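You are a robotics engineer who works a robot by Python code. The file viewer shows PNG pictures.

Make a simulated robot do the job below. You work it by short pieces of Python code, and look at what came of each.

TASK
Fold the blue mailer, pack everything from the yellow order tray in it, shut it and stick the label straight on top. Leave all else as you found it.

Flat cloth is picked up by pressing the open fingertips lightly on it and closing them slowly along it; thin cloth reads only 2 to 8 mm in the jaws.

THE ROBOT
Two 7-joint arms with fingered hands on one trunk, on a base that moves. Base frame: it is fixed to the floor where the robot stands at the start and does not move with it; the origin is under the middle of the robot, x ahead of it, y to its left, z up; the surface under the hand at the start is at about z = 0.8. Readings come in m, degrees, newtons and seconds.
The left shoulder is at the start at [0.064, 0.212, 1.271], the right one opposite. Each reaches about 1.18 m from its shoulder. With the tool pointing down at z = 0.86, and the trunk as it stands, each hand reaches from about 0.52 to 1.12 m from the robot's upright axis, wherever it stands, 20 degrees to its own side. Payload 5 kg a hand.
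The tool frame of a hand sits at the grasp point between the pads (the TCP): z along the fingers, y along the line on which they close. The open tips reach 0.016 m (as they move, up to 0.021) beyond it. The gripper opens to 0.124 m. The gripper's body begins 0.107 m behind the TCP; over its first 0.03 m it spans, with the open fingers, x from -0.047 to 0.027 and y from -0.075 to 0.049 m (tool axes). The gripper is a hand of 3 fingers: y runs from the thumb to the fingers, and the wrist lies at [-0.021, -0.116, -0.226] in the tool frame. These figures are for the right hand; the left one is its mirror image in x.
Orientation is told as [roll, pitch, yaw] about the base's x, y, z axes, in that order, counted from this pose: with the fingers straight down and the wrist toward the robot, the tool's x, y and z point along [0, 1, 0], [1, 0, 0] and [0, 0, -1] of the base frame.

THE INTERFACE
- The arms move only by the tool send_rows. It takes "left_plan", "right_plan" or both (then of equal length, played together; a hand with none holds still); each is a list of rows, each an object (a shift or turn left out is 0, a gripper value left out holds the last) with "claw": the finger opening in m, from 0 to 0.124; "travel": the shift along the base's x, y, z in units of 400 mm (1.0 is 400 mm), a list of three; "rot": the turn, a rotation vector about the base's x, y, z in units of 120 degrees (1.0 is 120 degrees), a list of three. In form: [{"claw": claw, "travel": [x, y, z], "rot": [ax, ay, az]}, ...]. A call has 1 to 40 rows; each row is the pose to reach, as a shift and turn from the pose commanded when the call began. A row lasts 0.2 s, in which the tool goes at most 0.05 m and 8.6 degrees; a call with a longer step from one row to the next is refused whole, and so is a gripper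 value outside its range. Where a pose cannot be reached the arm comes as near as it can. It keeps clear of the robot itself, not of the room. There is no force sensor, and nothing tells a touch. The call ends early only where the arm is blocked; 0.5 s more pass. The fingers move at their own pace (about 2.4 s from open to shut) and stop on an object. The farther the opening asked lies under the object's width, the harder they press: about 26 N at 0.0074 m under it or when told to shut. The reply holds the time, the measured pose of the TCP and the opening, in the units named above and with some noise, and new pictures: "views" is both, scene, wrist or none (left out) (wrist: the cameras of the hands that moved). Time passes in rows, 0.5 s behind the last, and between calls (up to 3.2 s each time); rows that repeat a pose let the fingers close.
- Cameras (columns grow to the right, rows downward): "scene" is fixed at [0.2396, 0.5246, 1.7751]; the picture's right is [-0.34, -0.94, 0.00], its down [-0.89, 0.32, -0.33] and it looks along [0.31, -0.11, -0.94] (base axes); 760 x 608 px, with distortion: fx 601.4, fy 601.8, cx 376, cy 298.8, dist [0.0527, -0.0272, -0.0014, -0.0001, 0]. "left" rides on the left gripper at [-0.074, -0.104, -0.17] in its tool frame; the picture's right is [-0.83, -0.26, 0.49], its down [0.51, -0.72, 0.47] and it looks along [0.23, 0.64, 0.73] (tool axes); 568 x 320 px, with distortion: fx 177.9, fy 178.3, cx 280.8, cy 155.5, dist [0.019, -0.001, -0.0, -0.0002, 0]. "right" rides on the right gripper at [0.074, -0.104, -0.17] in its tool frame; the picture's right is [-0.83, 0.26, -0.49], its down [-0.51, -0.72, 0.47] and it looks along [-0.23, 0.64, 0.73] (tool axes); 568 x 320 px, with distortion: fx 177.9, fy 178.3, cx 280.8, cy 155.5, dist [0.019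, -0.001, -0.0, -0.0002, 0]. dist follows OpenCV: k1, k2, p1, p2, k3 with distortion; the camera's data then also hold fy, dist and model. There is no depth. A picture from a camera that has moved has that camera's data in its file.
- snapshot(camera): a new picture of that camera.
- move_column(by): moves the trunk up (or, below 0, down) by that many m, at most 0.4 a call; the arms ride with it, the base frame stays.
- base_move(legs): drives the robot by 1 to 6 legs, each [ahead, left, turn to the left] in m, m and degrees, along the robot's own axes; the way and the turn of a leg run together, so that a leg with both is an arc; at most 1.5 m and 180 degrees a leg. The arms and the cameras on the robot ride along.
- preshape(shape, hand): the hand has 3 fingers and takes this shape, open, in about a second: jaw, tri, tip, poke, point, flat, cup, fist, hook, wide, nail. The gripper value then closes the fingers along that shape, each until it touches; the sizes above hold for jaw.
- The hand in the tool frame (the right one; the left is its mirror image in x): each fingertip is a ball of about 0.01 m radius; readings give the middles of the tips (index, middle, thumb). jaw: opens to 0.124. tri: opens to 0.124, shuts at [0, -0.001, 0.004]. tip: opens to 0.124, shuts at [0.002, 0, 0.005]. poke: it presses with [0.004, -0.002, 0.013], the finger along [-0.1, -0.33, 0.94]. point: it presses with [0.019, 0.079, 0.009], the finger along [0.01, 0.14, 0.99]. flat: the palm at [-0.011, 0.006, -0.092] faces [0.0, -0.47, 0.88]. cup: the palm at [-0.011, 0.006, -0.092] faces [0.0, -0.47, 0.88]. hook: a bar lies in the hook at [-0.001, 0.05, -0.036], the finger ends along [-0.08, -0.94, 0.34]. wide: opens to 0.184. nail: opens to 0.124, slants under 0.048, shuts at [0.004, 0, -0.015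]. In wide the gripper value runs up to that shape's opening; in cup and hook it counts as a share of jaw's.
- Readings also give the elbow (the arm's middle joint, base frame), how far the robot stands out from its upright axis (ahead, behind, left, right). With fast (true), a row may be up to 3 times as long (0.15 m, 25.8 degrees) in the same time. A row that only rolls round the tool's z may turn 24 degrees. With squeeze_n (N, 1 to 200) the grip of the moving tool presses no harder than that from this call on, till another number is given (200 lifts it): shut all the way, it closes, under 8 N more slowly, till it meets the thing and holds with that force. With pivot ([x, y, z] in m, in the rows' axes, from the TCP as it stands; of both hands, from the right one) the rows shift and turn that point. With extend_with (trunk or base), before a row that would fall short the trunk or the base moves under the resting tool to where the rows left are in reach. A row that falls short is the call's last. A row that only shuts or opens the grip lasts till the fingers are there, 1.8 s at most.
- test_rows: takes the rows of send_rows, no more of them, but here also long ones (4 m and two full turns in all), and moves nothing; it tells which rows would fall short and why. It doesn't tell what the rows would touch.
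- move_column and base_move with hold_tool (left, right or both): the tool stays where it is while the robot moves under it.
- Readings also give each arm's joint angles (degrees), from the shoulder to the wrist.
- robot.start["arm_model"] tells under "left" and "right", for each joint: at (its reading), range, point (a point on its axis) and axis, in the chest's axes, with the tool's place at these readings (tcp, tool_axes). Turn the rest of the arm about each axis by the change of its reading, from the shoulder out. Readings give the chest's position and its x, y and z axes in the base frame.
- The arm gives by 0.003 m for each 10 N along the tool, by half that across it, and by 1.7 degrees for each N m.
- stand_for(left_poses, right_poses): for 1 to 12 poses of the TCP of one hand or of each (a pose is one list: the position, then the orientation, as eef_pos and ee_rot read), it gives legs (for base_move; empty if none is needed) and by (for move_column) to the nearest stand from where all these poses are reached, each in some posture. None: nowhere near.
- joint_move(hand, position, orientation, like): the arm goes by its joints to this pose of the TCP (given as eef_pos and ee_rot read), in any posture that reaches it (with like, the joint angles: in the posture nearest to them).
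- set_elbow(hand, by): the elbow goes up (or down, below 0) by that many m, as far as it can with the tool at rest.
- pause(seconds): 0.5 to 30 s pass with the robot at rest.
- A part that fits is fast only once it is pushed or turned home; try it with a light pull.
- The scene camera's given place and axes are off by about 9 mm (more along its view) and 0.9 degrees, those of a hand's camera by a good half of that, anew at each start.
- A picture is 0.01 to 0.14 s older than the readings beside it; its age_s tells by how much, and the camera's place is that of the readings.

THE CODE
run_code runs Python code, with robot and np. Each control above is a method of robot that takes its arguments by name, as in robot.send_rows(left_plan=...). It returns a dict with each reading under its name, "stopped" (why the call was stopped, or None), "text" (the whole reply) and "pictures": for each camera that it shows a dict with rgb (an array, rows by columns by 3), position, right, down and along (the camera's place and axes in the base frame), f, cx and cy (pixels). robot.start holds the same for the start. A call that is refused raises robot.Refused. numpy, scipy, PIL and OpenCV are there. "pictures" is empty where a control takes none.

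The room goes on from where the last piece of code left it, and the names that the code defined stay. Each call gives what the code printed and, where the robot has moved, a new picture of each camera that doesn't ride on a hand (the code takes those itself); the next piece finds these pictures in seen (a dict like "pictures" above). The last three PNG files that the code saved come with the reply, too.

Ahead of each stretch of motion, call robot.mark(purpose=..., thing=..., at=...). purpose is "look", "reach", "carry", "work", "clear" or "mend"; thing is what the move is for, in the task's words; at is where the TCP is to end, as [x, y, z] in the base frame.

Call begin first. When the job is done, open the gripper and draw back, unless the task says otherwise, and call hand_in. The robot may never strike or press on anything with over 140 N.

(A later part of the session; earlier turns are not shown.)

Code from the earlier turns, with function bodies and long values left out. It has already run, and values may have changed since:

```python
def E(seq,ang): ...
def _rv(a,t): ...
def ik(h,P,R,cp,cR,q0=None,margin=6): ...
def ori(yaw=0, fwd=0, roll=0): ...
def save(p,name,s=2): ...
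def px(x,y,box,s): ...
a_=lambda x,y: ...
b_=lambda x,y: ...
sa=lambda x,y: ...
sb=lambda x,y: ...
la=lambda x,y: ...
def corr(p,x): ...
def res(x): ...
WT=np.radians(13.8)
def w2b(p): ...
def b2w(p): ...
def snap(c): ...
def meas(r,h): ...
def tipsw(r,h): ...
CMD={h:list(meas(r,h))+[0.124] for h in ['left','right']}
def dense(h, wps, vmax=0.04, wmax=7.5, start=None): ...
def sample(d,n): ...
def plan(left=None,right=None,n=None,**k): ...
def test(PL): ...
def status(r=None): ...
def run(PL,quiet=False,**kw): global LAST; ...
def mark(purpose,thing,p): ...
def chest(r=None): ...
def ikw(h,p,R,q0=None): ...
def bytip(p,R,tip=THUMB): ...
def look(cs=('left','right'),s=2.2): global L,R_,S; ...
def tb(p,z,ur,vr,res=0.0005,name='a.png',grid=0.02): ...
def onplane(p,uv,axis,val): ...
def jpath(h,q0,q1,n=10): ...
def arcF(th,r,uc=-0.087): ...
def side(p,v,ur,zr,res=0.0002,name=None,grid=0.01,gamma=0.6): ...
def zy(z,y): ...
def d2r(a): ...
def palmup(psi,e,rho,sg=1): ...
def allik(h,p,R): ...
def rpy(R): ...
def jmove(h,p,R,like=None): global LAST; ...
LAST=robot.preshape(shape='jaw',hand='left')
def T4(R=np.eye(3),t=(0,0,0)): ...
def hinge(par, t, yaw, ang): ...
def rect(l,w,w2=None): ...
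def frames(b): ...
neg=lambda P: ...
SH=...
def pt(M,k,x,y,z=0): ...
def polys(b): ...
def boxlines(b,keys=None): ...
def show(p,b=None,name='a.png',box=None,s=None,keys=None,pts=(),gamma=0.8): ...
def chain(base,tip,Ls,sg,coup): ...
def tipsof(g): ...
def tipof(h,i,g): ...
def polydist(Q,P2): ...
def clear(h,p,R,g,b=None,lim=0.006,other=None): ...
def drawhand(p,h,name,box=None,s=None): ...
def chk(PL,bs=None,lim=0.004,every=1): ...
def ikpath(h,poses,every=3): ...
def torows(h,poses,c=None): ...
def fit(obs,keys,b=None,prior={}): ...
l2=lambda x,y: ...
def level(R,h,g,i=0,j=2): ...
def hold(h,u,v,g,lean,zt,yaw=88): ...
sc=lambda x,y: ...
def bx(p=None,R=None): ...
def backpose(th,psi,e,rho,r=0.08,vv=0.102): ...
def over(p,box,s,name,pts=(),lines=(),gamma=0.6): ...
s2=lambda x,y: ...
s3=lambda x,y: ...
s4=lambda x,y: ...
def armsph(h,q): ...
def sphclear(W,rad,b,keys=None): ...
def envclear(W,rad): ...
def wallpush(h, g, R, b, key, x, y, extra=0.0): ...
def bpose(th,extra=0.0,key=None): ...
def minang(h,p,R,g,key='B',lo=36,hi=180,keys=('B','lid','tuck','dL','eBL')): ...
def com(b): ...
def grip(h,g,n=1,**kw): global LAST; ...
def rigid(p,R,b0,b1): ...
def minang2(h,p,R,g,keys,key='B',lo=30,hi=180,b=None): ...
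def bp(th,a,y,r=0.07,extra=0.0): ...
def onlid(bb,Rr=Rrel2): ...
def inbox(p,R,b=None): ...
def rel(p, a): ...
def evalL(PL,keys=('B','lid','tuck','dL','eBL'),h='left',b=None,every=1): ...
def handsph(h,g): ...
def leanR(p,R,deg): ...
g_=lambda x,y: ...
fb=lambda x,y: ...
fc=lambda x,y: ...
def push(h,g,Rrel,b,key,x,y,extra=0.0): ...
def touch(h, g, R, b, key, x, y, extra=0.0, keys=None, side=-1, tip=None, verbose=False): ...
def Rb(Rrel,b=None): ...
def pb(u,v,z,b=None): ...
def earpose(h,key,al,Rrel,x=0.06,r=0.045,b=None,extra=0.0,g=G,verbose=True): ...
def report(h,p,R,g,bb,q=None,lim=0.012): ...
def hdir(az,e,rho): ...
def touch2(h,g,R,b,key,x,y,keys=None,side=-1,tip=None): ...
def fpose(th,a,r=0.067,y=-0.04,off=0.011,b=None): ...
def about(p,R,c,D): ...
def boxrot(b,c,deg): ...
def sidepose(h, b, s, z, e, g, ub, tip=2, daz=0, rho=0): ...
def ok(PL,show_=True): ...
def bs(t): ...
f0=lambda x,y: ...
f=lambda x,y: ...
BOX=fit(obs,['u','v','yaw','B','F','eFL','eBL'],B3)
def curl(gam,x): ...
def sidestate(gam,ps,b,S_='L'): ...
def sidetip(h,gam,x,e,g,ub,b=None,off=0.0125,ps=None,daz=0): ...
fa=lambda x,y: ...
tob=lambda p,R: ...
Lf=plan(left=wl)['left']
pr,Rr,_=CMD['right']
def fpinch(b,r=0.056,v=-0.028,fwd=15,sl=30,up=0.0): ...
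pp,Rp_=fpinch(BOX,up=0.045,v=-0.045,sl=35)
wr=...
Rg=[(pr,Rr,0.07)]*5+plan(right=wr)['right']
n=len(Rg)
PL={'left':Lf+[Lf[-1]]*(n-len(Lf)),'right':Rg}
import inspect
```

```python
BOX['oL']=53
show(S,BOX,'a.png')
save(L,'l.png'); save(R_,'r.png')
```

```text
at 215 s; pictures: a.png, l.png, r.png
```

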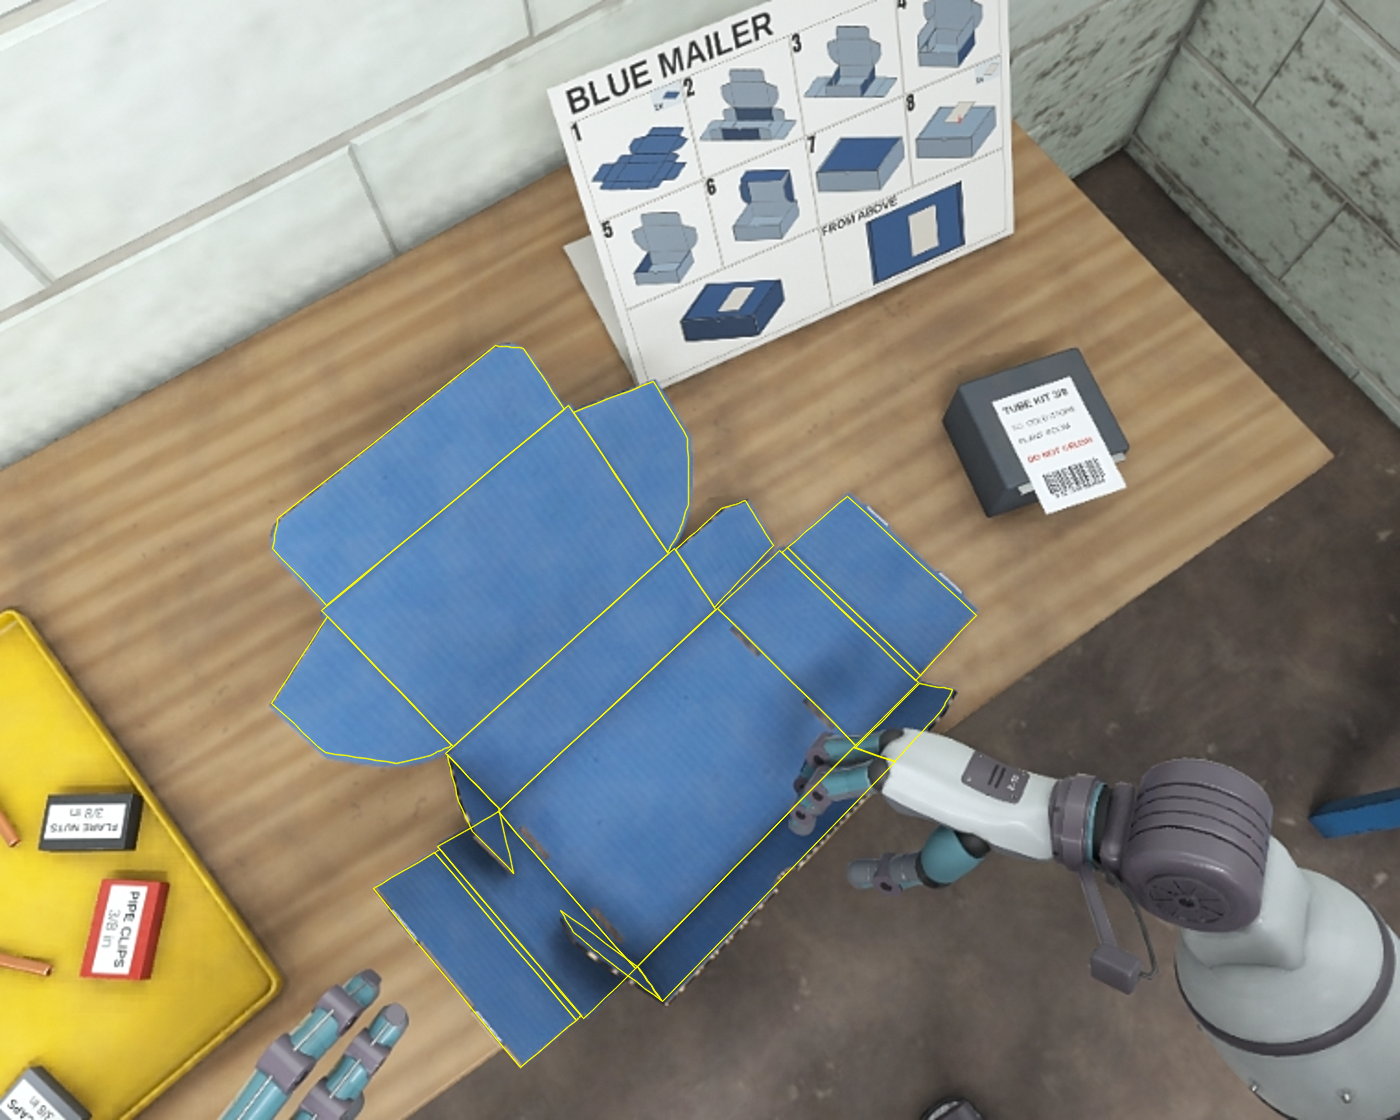

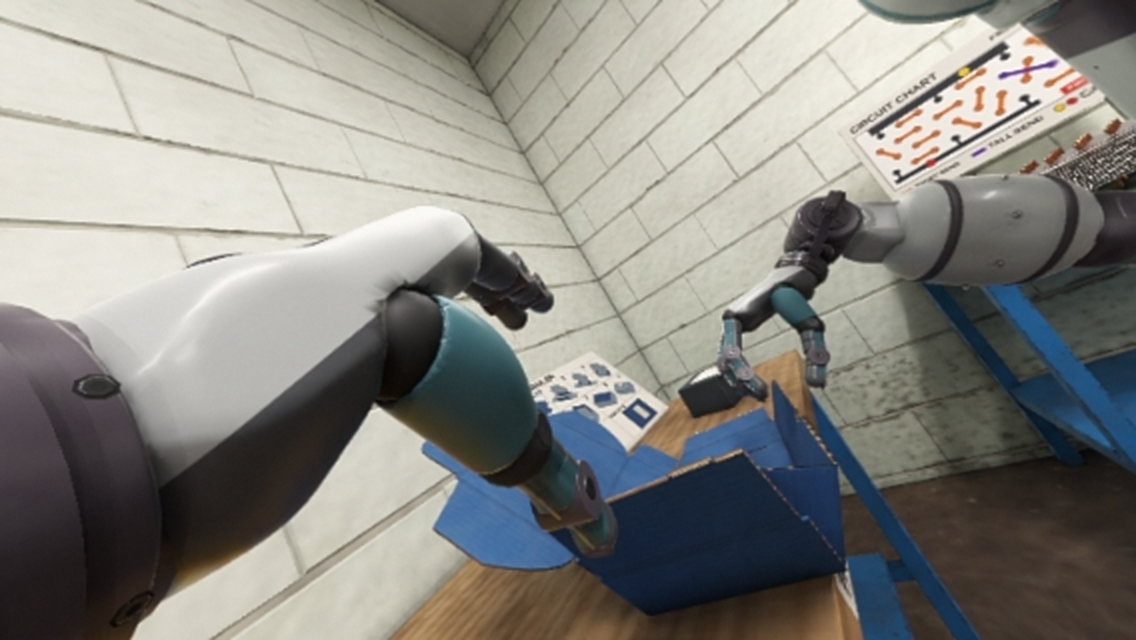

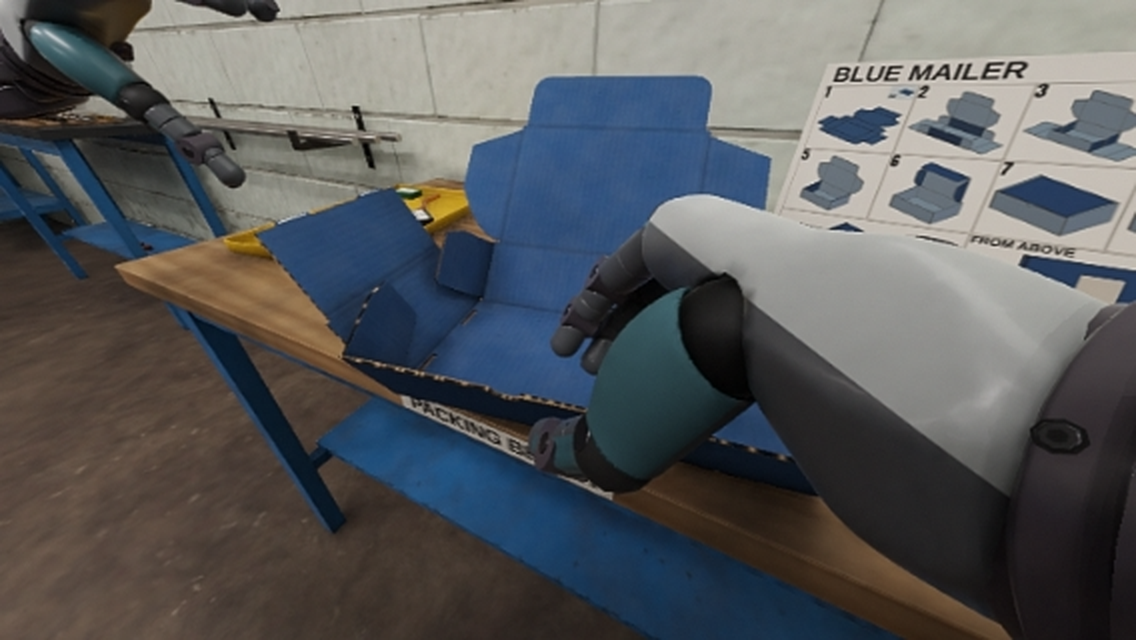

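```python
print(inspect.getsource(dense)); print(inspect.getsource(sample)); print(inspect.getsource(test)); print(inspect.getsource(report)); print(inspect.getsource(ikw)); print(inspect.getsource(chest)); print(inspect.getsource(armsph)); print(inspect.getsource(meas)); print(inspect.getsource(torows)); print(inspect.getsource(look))
p1,R1=fpinch(BOX,sl=35)
PL=plan(right=[(p1,R1,0.036,0.02)])
chk(PL,lim=0.004); ok(PL); print(len(PL['right']))
print(LAST['text'])
```

```text
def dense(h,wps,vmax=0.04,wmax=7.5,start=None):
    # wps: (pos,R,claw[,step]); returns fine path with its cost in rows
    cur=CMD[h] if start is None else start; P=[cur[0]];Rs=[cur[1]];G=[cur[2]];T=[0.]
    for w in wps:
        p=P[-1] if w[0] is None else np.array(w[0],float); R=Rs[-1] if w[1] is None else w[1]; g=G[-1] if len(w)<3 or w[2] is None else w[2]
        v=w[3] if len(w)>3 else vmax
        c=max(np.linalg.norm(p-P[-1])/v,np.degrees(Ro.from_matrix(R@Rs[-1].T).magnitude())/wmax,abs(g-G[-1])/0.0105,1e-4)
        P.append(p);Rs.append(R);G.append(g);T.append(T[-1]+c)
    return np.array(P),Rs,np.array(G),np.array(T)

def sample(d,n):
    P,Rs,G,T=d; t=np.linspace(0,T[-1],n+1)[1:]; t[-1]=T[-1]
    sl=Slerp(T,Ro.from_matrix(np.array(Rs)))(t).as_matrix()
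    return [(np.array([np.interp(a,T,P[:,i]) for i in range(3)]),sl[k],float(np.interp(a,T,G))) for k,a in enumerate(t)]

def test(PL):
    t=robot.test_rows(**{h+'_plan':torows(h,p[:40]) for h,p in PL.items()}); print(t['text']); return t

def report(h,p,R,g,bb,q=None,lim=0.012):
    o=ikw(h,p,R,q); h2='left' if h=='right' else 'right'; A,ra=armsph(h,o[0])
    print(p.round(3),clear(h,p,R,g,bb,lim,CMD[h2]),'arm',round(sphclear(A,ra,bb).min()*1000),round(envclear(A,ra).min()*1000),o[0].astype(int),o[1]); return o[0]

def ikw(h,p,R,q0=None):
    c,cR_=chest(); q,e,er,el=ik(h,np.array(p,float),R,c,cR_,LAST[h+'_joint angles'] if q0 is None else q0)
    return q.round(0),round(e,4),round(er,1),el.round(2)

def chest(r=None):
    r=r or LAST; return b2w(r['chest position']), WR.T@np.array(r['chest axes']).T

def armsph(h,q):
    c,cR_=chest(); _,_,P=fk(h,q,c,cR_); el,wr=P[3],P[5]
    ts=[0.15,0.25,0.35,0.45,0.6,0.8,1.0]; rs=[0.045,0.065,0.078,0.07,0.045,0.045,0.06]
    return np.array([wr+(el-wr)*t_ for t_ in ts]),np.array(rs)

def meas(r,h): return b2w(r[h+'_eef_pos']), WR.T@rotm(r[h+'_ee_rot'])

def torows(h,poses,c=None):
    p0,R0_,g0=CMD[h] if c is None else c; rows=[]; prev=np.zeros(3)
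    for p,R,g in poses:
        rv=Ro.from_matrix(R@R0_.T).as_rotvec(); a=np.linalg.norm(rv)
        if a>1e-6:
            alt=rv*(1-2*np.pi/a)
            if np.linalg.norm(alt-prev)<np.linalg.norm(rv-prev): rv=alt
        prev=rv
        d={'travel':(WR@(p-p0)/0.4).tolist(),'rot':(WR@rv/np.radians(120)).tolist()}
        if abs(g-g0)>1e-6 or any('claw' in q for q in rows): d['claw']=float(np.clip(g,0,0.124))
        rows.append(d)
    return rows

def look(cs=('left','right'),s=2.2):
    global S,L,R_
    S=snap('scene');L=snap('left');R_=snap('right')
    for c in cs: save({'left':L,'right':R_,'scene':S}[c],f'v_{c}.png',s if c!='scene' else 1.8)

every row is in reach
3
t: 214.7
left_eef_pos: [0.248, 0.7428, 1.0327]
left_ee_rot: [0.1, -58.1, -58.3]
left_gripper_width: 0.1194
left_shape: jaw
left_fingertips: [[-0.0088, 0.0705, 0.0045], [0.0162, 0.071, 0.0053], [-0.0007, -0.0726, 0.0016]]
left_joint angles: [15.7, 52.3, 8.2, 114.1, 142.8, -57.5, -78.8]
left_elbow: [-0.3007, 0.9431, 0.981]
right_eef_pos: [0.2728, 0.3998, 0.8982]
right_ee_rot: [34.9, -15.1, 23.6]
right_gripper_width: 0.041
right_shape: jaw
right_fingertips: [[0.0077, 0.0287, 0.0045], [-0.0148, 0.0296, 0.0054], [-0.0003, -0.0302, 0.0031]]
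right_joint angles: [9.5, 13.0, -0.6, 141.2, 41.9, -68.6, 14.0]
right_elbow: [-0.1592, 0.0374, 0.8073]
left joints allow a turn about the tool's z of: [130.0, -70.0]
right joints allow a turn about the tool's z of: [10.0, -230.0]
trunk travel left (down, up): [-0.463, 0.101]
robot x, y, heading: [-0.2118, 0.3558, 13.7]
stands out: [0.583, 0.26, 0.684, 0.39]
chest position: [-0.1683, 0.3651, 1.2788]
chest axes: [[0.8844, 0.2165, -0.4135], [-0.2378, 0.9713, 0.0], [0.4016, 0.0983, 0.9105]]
at 215 s; pictures: scene
```

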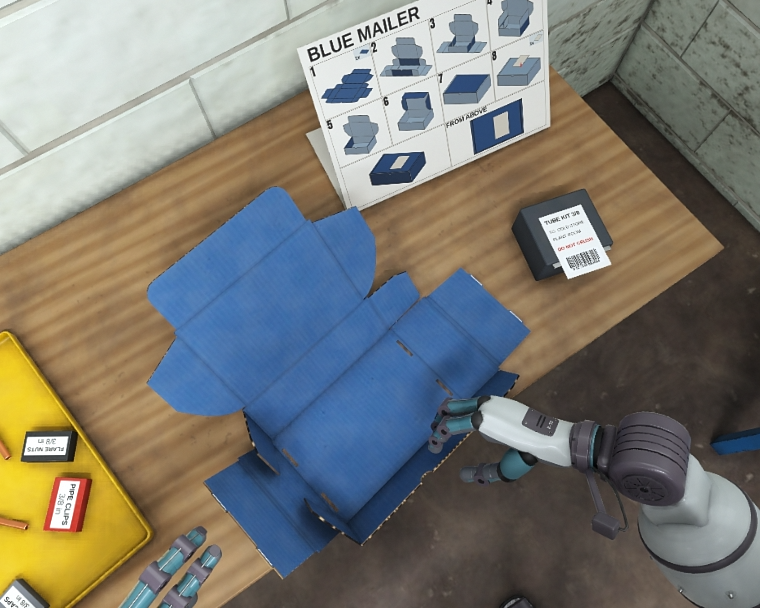

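```python
mark('reach','blue mailer (front wall)',p1)
PL=plan(right=[(p1,R1,0.034,0.018)])
PL['right']+= [(p1,R1,0.0)]
r=run(PL)
look(('right',))
show(S,BOX,'a.png',box=(250,330,600,600))
```

```text
["right joints allow a turn about the tool's z of: [30.0, -230.0]"]
t 217.6 stopped None
left pos [-0.1811  0.2432  0.2331] err mm [-0.   1.7  0. ] rot err [-0.1 -0.1  0.3] w 0.1194 q [15.7, 52.3, 8.2, 114.1, 142.8, -57.5, -78.7] elbow [-0.66  0.57  0.18]
   tips [[-0.1769, 0.2014, 0.2906], [-0.1528, 0.2082, 0.2906], [-0.1932, 0.2782, 0.1706]]
right pos [-0.2218 -0.0757  0.0556] err mm [1.9 1.3 0.3] rot err [-0.1 -0.2  0.1] w 0.0005 q [9.4, 12.6, -4.6, 135.8, 39.4, -62.9, 12.1] elbow [-0.75 -0.34  0.01]
   tips [[-0.217, -0.0648, 0.058], [-0.2085, -0.0832, 0.0472], [-0.232, -0.0756, 0.0504]]
at 218 s; pictures: scene, v_right.png, a.png
```

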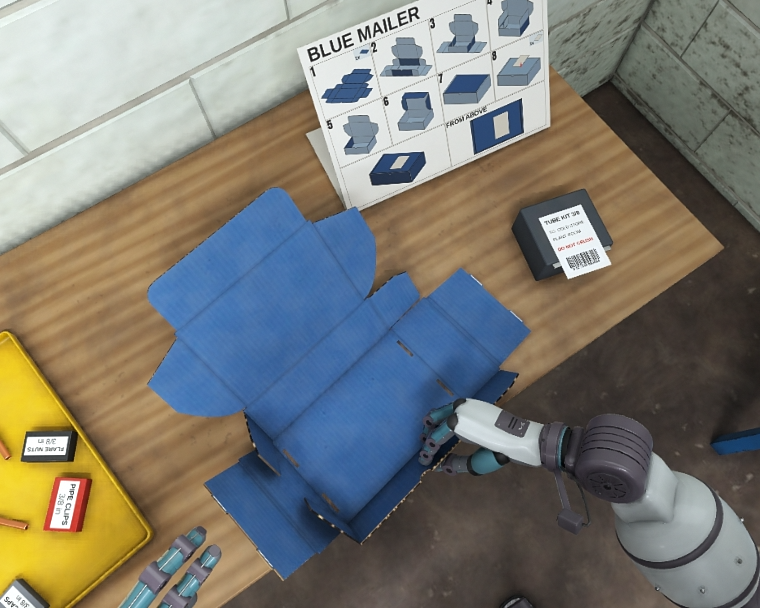

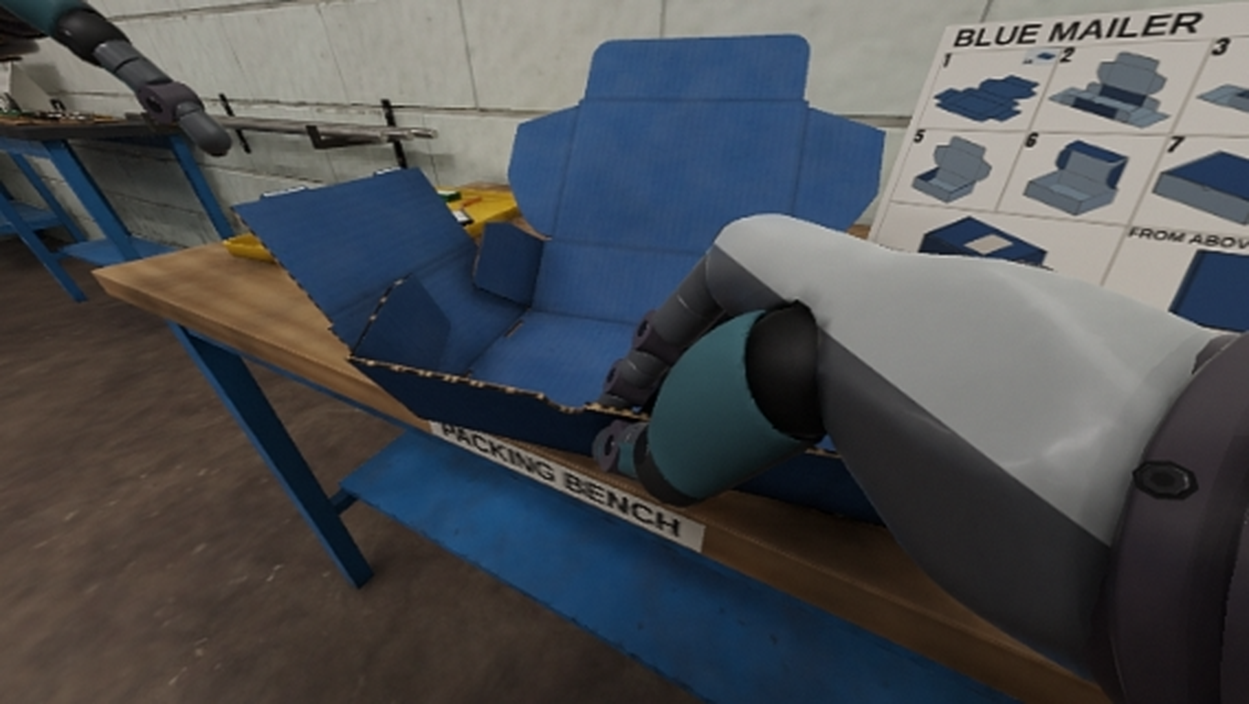

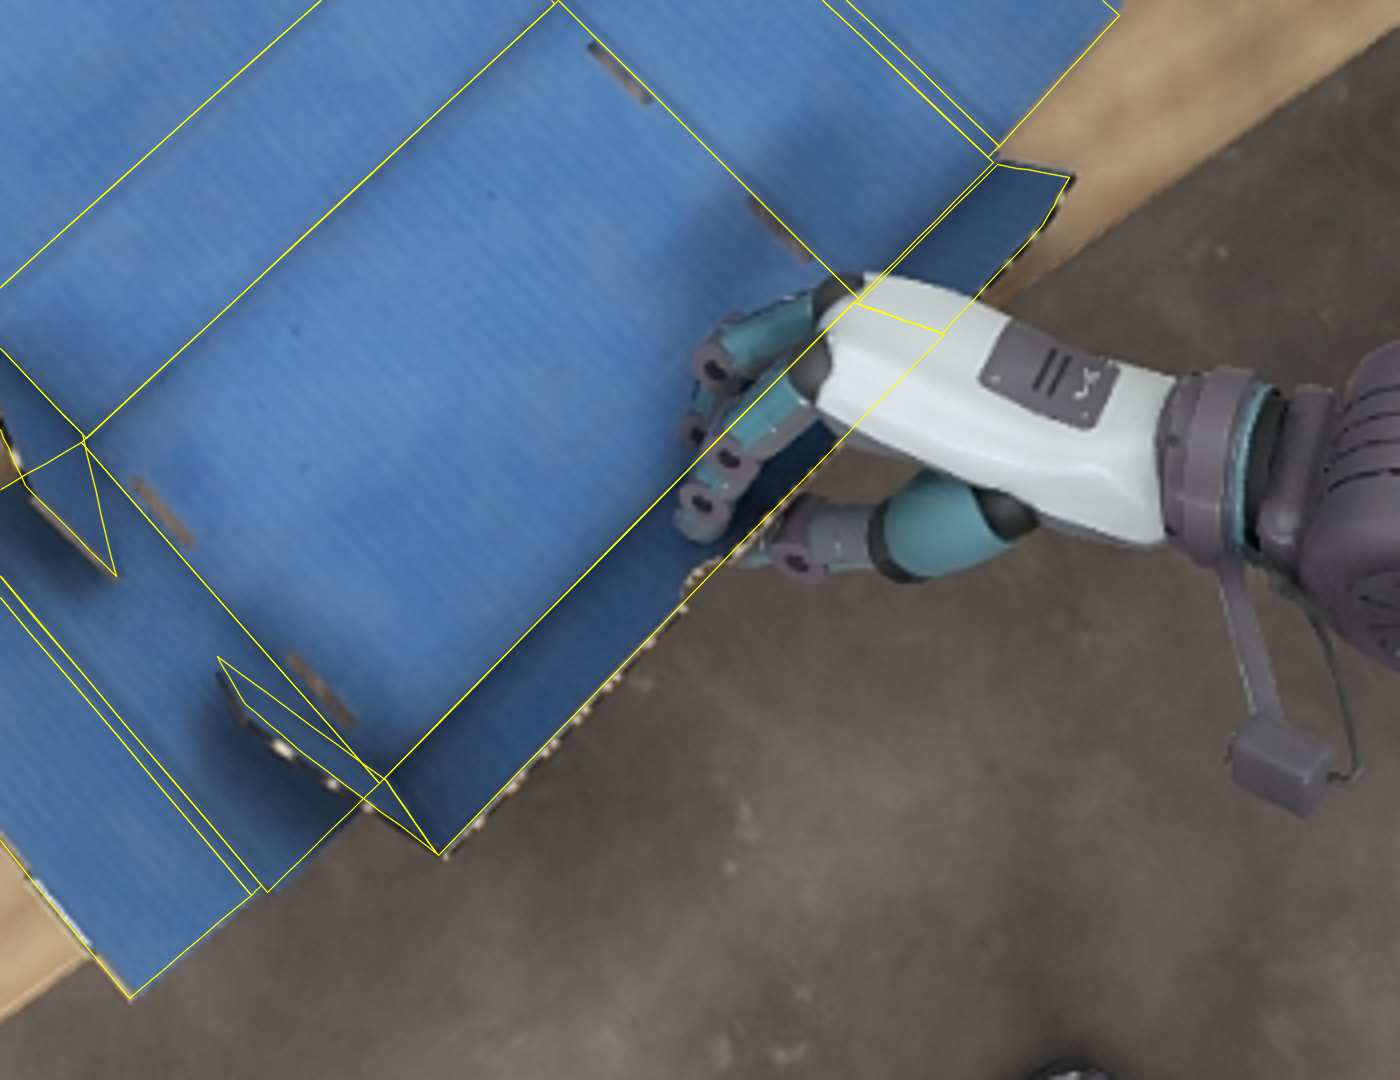

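```python
def axisW(r=None):
    r=r or LAST; x,y,hd=r['robot x, y, heading']; return b2w([x,y,0.8])[:2],hd-np.degrees(WT) if abs(WT)<1 else hd-WT
def ride(r,old):
    # carry the commanded poses along with the base / trunk
    global LAST
    for h in ('left','right'):
        p0,R0=meas(old,h); p1_,R1_=meas(r,h); dR=R1_@R0.T
        yaw=np.degrees(np.arctan2(dR[1,0],dR[0,0])); dR=E('z',yaw)
        CMD[h]=[p1_+dR@(CMD[h][0]-p0),dR@CMD[h][1],CMD[h][2]]
    LAST=r
print(axisW())
old=LAST
mark('carry','blue mailer',[0.0,0.11,0.056])
r=robot.base_move(legs=[[0.206,0.289,-10]])
print(r['text'])
ride(r,old); print(axisW()); status()
look(('right',))
```

```text
(array([-0.72007822, -0.02303787]), np.float64(-0.10000000000000142))
t: 220.8
left_eef_pos: [0.4655, 0.9689, 1.033]
left_ee_rot: [0.2, -58.1, -68.1]
left_gripper_width: 0.1194
left_shape: jaw
left_fingertips: [[-0.0088, 0.0705, 0.0045], [0.0162, 0.071, 0.0053], [-0.0007, -0.0726, 0.0016]]
left_joint angles: [15.7, 52.3, 8.2, 114.1, 142.8, -57.5, -78.7]
left_elbow: [-0.0449, 1.2624, 0.9805]
right_eef_pos: [0.448, 0.6481, 0.8574]
right_ee_rot: [35.0, -15.3, 14.0]
right_gripper_width: 0.0
right_shape: jaw
right_fingertips: [[0.0106, 0.0057, 0.0056], [-0.0152, 0.0076, 0.0041], [0.0012, -0.0107, 0.0028]]
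right_joint angles: [9.4, 12.6, -4.6, 135.9, 39.5, -62.9, 12.2]
right_elbow: [-0.0552, 0.3509, 0.8087]
trunk travel left (down, up): [-0.462, 0.101]
robot x, y, heading: [-0.0592, 0.6678, 4.3]
stands out: [0.583, 0.26, 0.683, 0.384]
chest position: [-0.0097, 0.667, 1.2786]
chest axes: [[0.9084, 0.0666, -0.4127], [-0.0728, 0.9973, 0.0007], [0.4117, 0.0295, 0.9109]]
(array([-0.49746069,  0.24355582]), np.float64(-9.5))
t 220.8 stopped None
left pos [0.0839 0.4108 0.233 ] err mm [0.3 1.7 0. ] rot err [-0.1 -0.1  0.3] w 0.1194 q [15.7, 52.3, 8.2, 114.1, 142.8, -57.5, -78.7] elbow [-0.34  0.82  0.18]
   tips [[0.081, 0.3689, 0.2905], [0.1059, 0.3715, 0.2905], [0.078, 0.4473, 0.1705]]
right pos [-0.0096  0.1034  0.0574] err mm [2.  1.  0.3] rot err [ 0.  -0.3  0.1] w 0.0 q [9.4, 12.6, -4.6, 135.9, 39.5, -62.9, 12.2] elbow [-0.57 -0.07  0.01]
   tips [[-0.0045, 0.1154, 0.0603], [0.001, 0.0934, 0.0478], [-0.0195, 0.106, 0.053]]
at 221 s; pictures: scene, v_right.png
```

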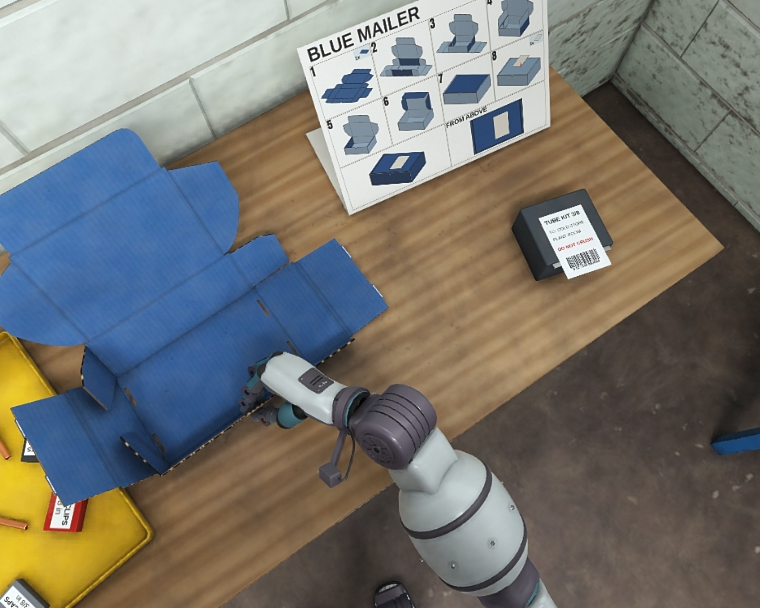

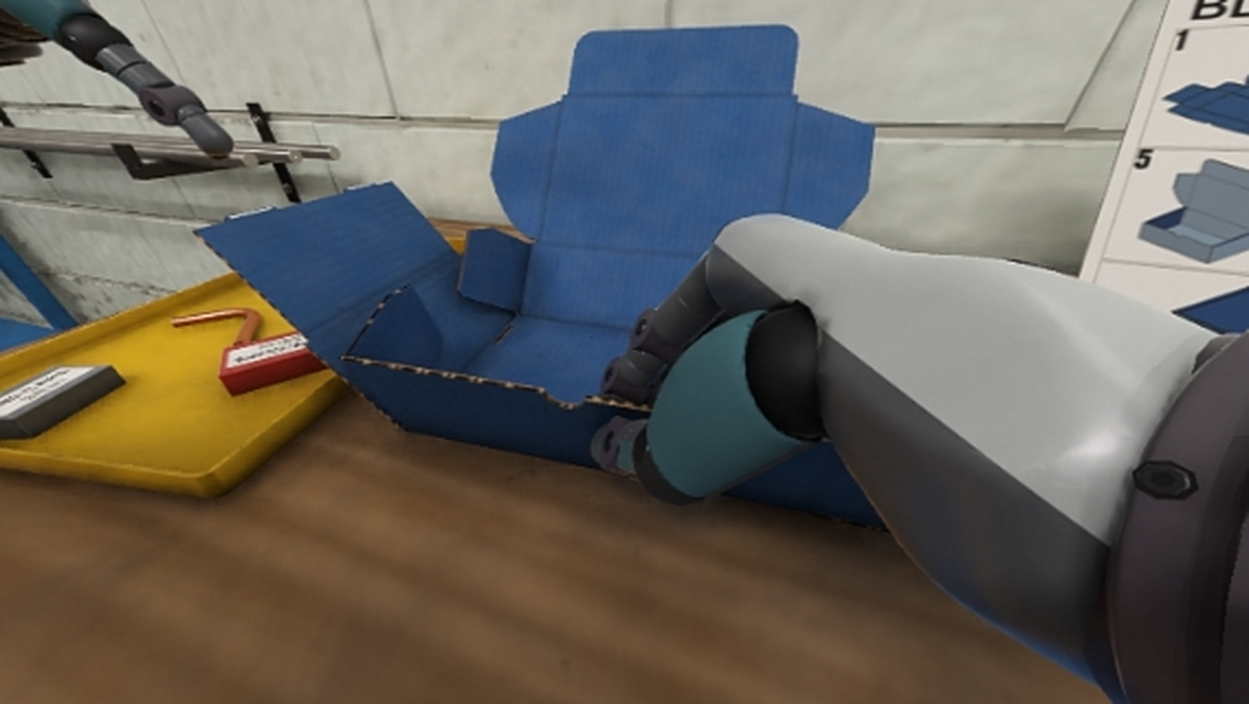

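```python
print({k:np.round(v,3).tolist() for k,v in SH.items()})
BOX.update(u=0.099,v=0.133,yaw=0.5)
show(S,BOX,'a.png',box=(0,100,440,540))
show(R_,BOX,'b.png',box=(60,0,440,260))
```

```text
{'base': [[-0.087, -0.132], [0.087, -0.132], [0.087, 0.132], [-0.087, 0.132]], 'F': [[0.0, -0.13], [0.08, -0.13], [0.08, 0.13], [0.0, 0.13]], 'B': [[0.0, -0.13], [0.08, -0.13], [0.08, 0.13], [0.0, 0.13]], 'lid': [[0.0, -0.122], [0.169, -0.122], [0.169, 0.122], [0.0, 0.122]], 'tuck': [[0.0, -0.117], [0.06, -0.117], [0.075, -0.1], [0.075, 0.1], [0.06, 0.117], [0.0, 0.117]], 'eBL': [[0.0, -0.003], [0.083, -0.004], [0.083, -0.062], [0.058, -0.075], [0.0, -0.078]], 'eBR': [[0.0, 0.003], [0.083, 0.004], [0.083, 0.062], [0.058, 0.075], [0.0, 0.078]], 'eFR': [[0.0, -0.003], [0.083, -0.004], [0.083, -0.062], [0.058, -0.075], [0.0, -0.078]], 'eFL': [[0.0, 0.003], [0.083, 0.004], [0.083, 0.062], [0.058, 0.075], [0.0, 0.078]], 'dL': [[0.0, -0.002], [0.02, -0.01], [0.04, -0.025], [0.071, -0.075], [0.071, -0.137], [0.0, -0.162]], 'dR': [[0.0, 0.002], [0.02, 0.01], [0.04, 0.025], [0.071, 0.075], [0.071, 0.137], [0.0, 0.162]], 'oL': [[0.0, -0.087], [0.081, -0.087], [0.081, 0.087], [0.0, 0.087]], 'oR': [[0.0, -0.087], [0.081, -0.087], [0.081, 0.087], [0.0, 0.087]], 'sL': [[0.0, -0.084], [0.007, -0.084], [0.007, 0.084], [0.0, 0.084]], 'sR': [[0.0, -0.084], [0.007, -0.084], [0.007, 0.084], [0.0, 0.084]], 'iL': [[0.0, -0.084], [0.078, -0.081], [0.078, 0.081], [0.0, 0.084]], 'iR': [[0.0, -0.084], [0.078, -0.081], [0.078, 0.081], [0.0, 0.084]]}
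at 221 s; pictures: a.png, b.png
```

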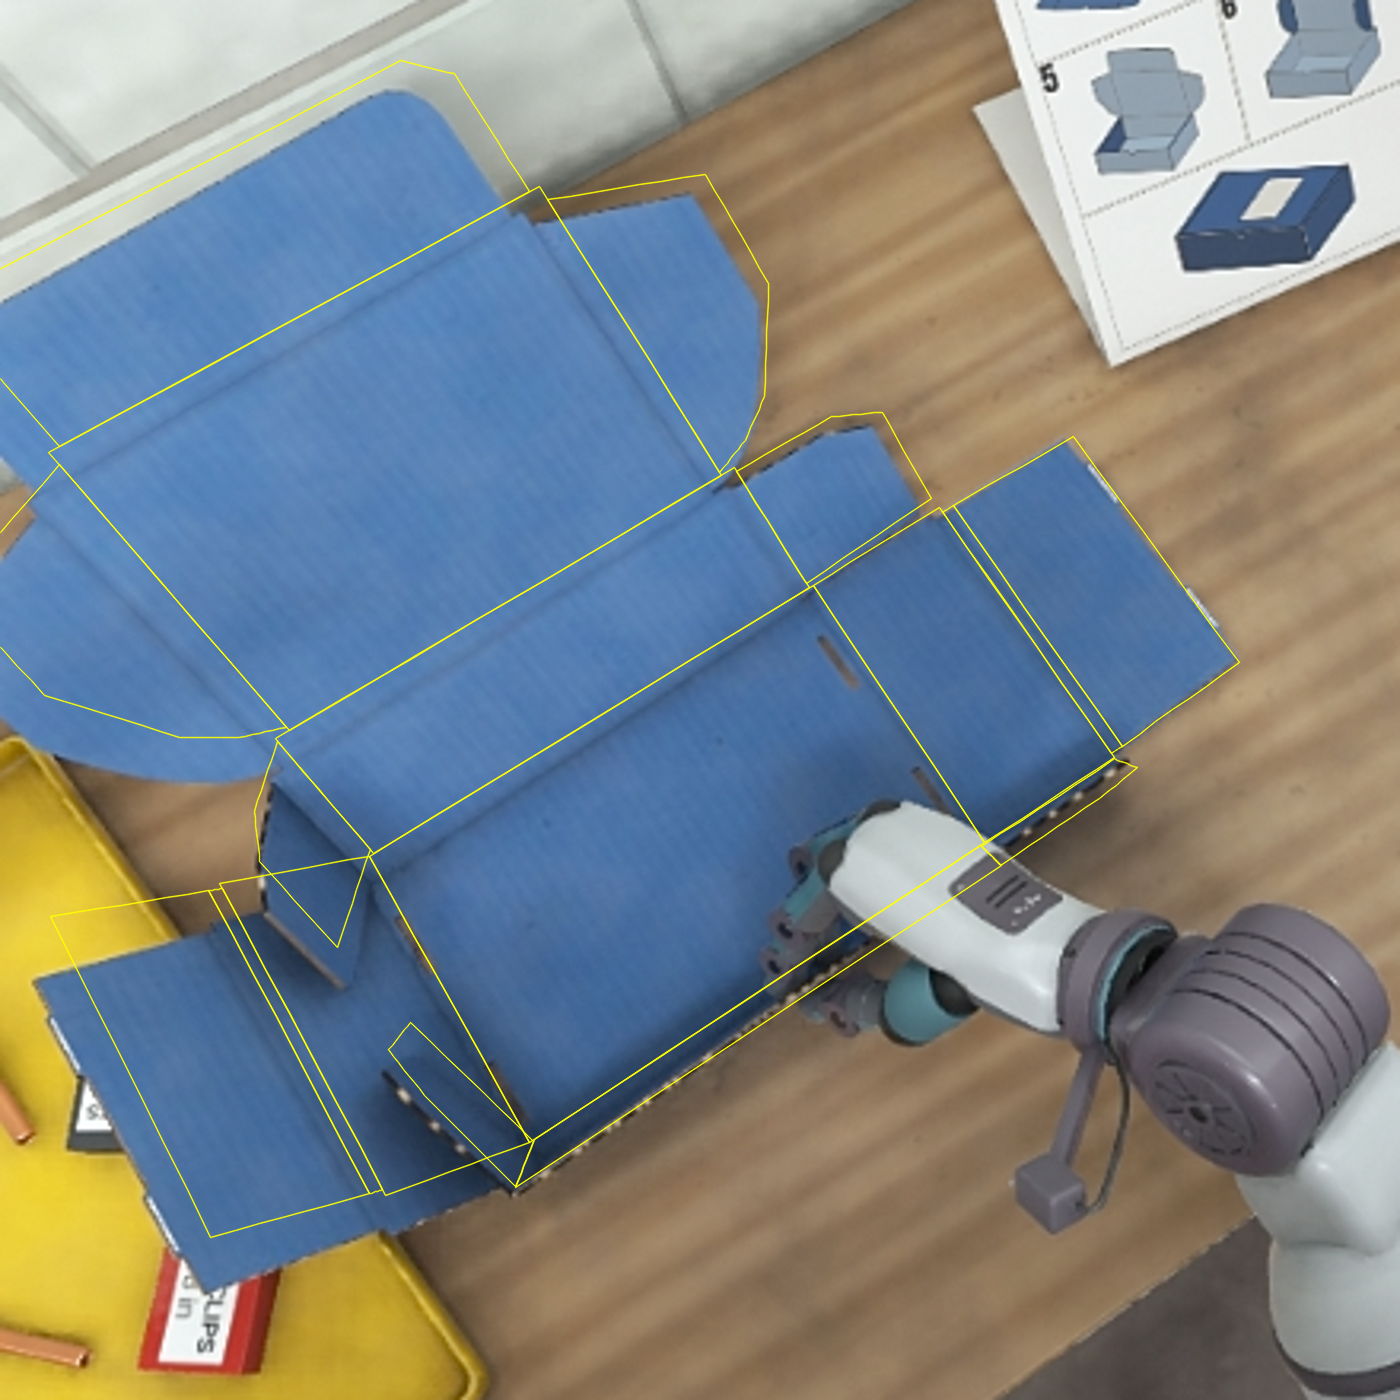

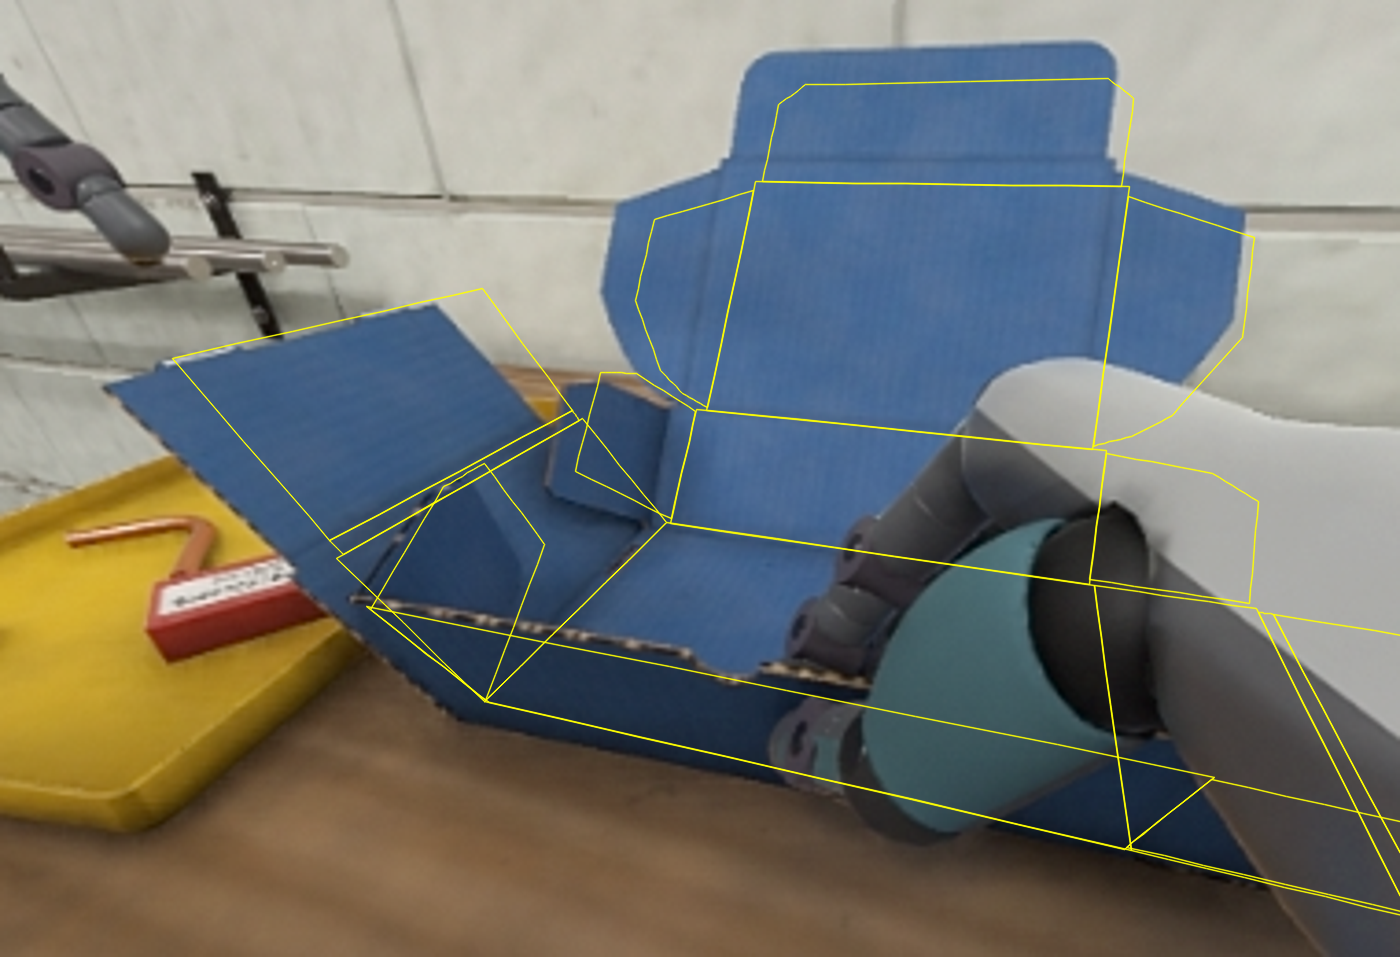

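```python
bs=(0,100,440,540); ss=1400/440; br=(60,0,440,260); sr=1400/380
obs=[(S,('iR',0.078,0.081),px(1068,437,bs,ss)),(S,('iR',0.078,-0.081),px(1237,662,bs,ss)),(S,('iL',0.078,-0.081),px(35,983,bs,ss)),(S,('iL',0.078,0.081),px(208,1290,bs,ss)),
(S,('dR',0.071,0.137),px(692,194,bs,ss)),(S,('F',0.08,-0.13),px(515,1195,bs,ss)),(S,('B',0.08,0.13),px(272,782,bs,ss)),(S,('base',0.087,0.132),px(372,882,bs,ss)),(S,('base',0.046,-0.127),px(838,662,bs,ss)),
(R_,('iL',0.078,0.081),px(105,387,br,sr)),(R_,('iL',0.078,-0.081),px(437,306,br,sr)),(R_,('F',0.08,-0.13),px(352,599,br,sr)),(R_,('base',-0.087,0.132),px(460,720,br,sr)),
(R_,('dL',0.071,-0.137),px(617,205,br,sr)),(R_,('dR',0.071,0.137),px(1247,212,br,sr)),(R_,('lid',0.169,0.122),px(722,160,br,sr)),(R_,('lid',0.169,-0.122),px(1117,162,br,sr))]
b=fit(obs,['u','v','yaw','F','B','oL'])
b2=fit(obs,['u','v','z','yaw','roll','pitch','F','B','oL'])
show(S,b,'a.png',box=(0,100,440,540))
show(R_,b,'b.png',box=(60,0,440,260))
```

```text
{'u': 0.0902, 'v': 0.137, 'yaw': 2.5, 'F': 73.9, 'B': 52.2, 'oL': 48.0} res [2.4 0.6 2.  0.8 1.4 0.5 1.8 1.5 0.5 1.5 0.6 0.9 0.8 0.6 1.3 0.3 0.2]
{'u': 0.0893, 'v': 0.1361, 'z': 0.0031, 'yaw': 2.5, 'roll': -0.4, 'pitch': -0.5, 'F': 73.6, 'B': 52.2, 'oL': 47.8} res [1.5 0.9 2.  0.7 0.5 0.3 1.8 1.2 1.1 1.  0.7 0.6 0.4 0.3 0.5 0.1 0.7]
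at 221 s; pictures: a.png, b.png
```

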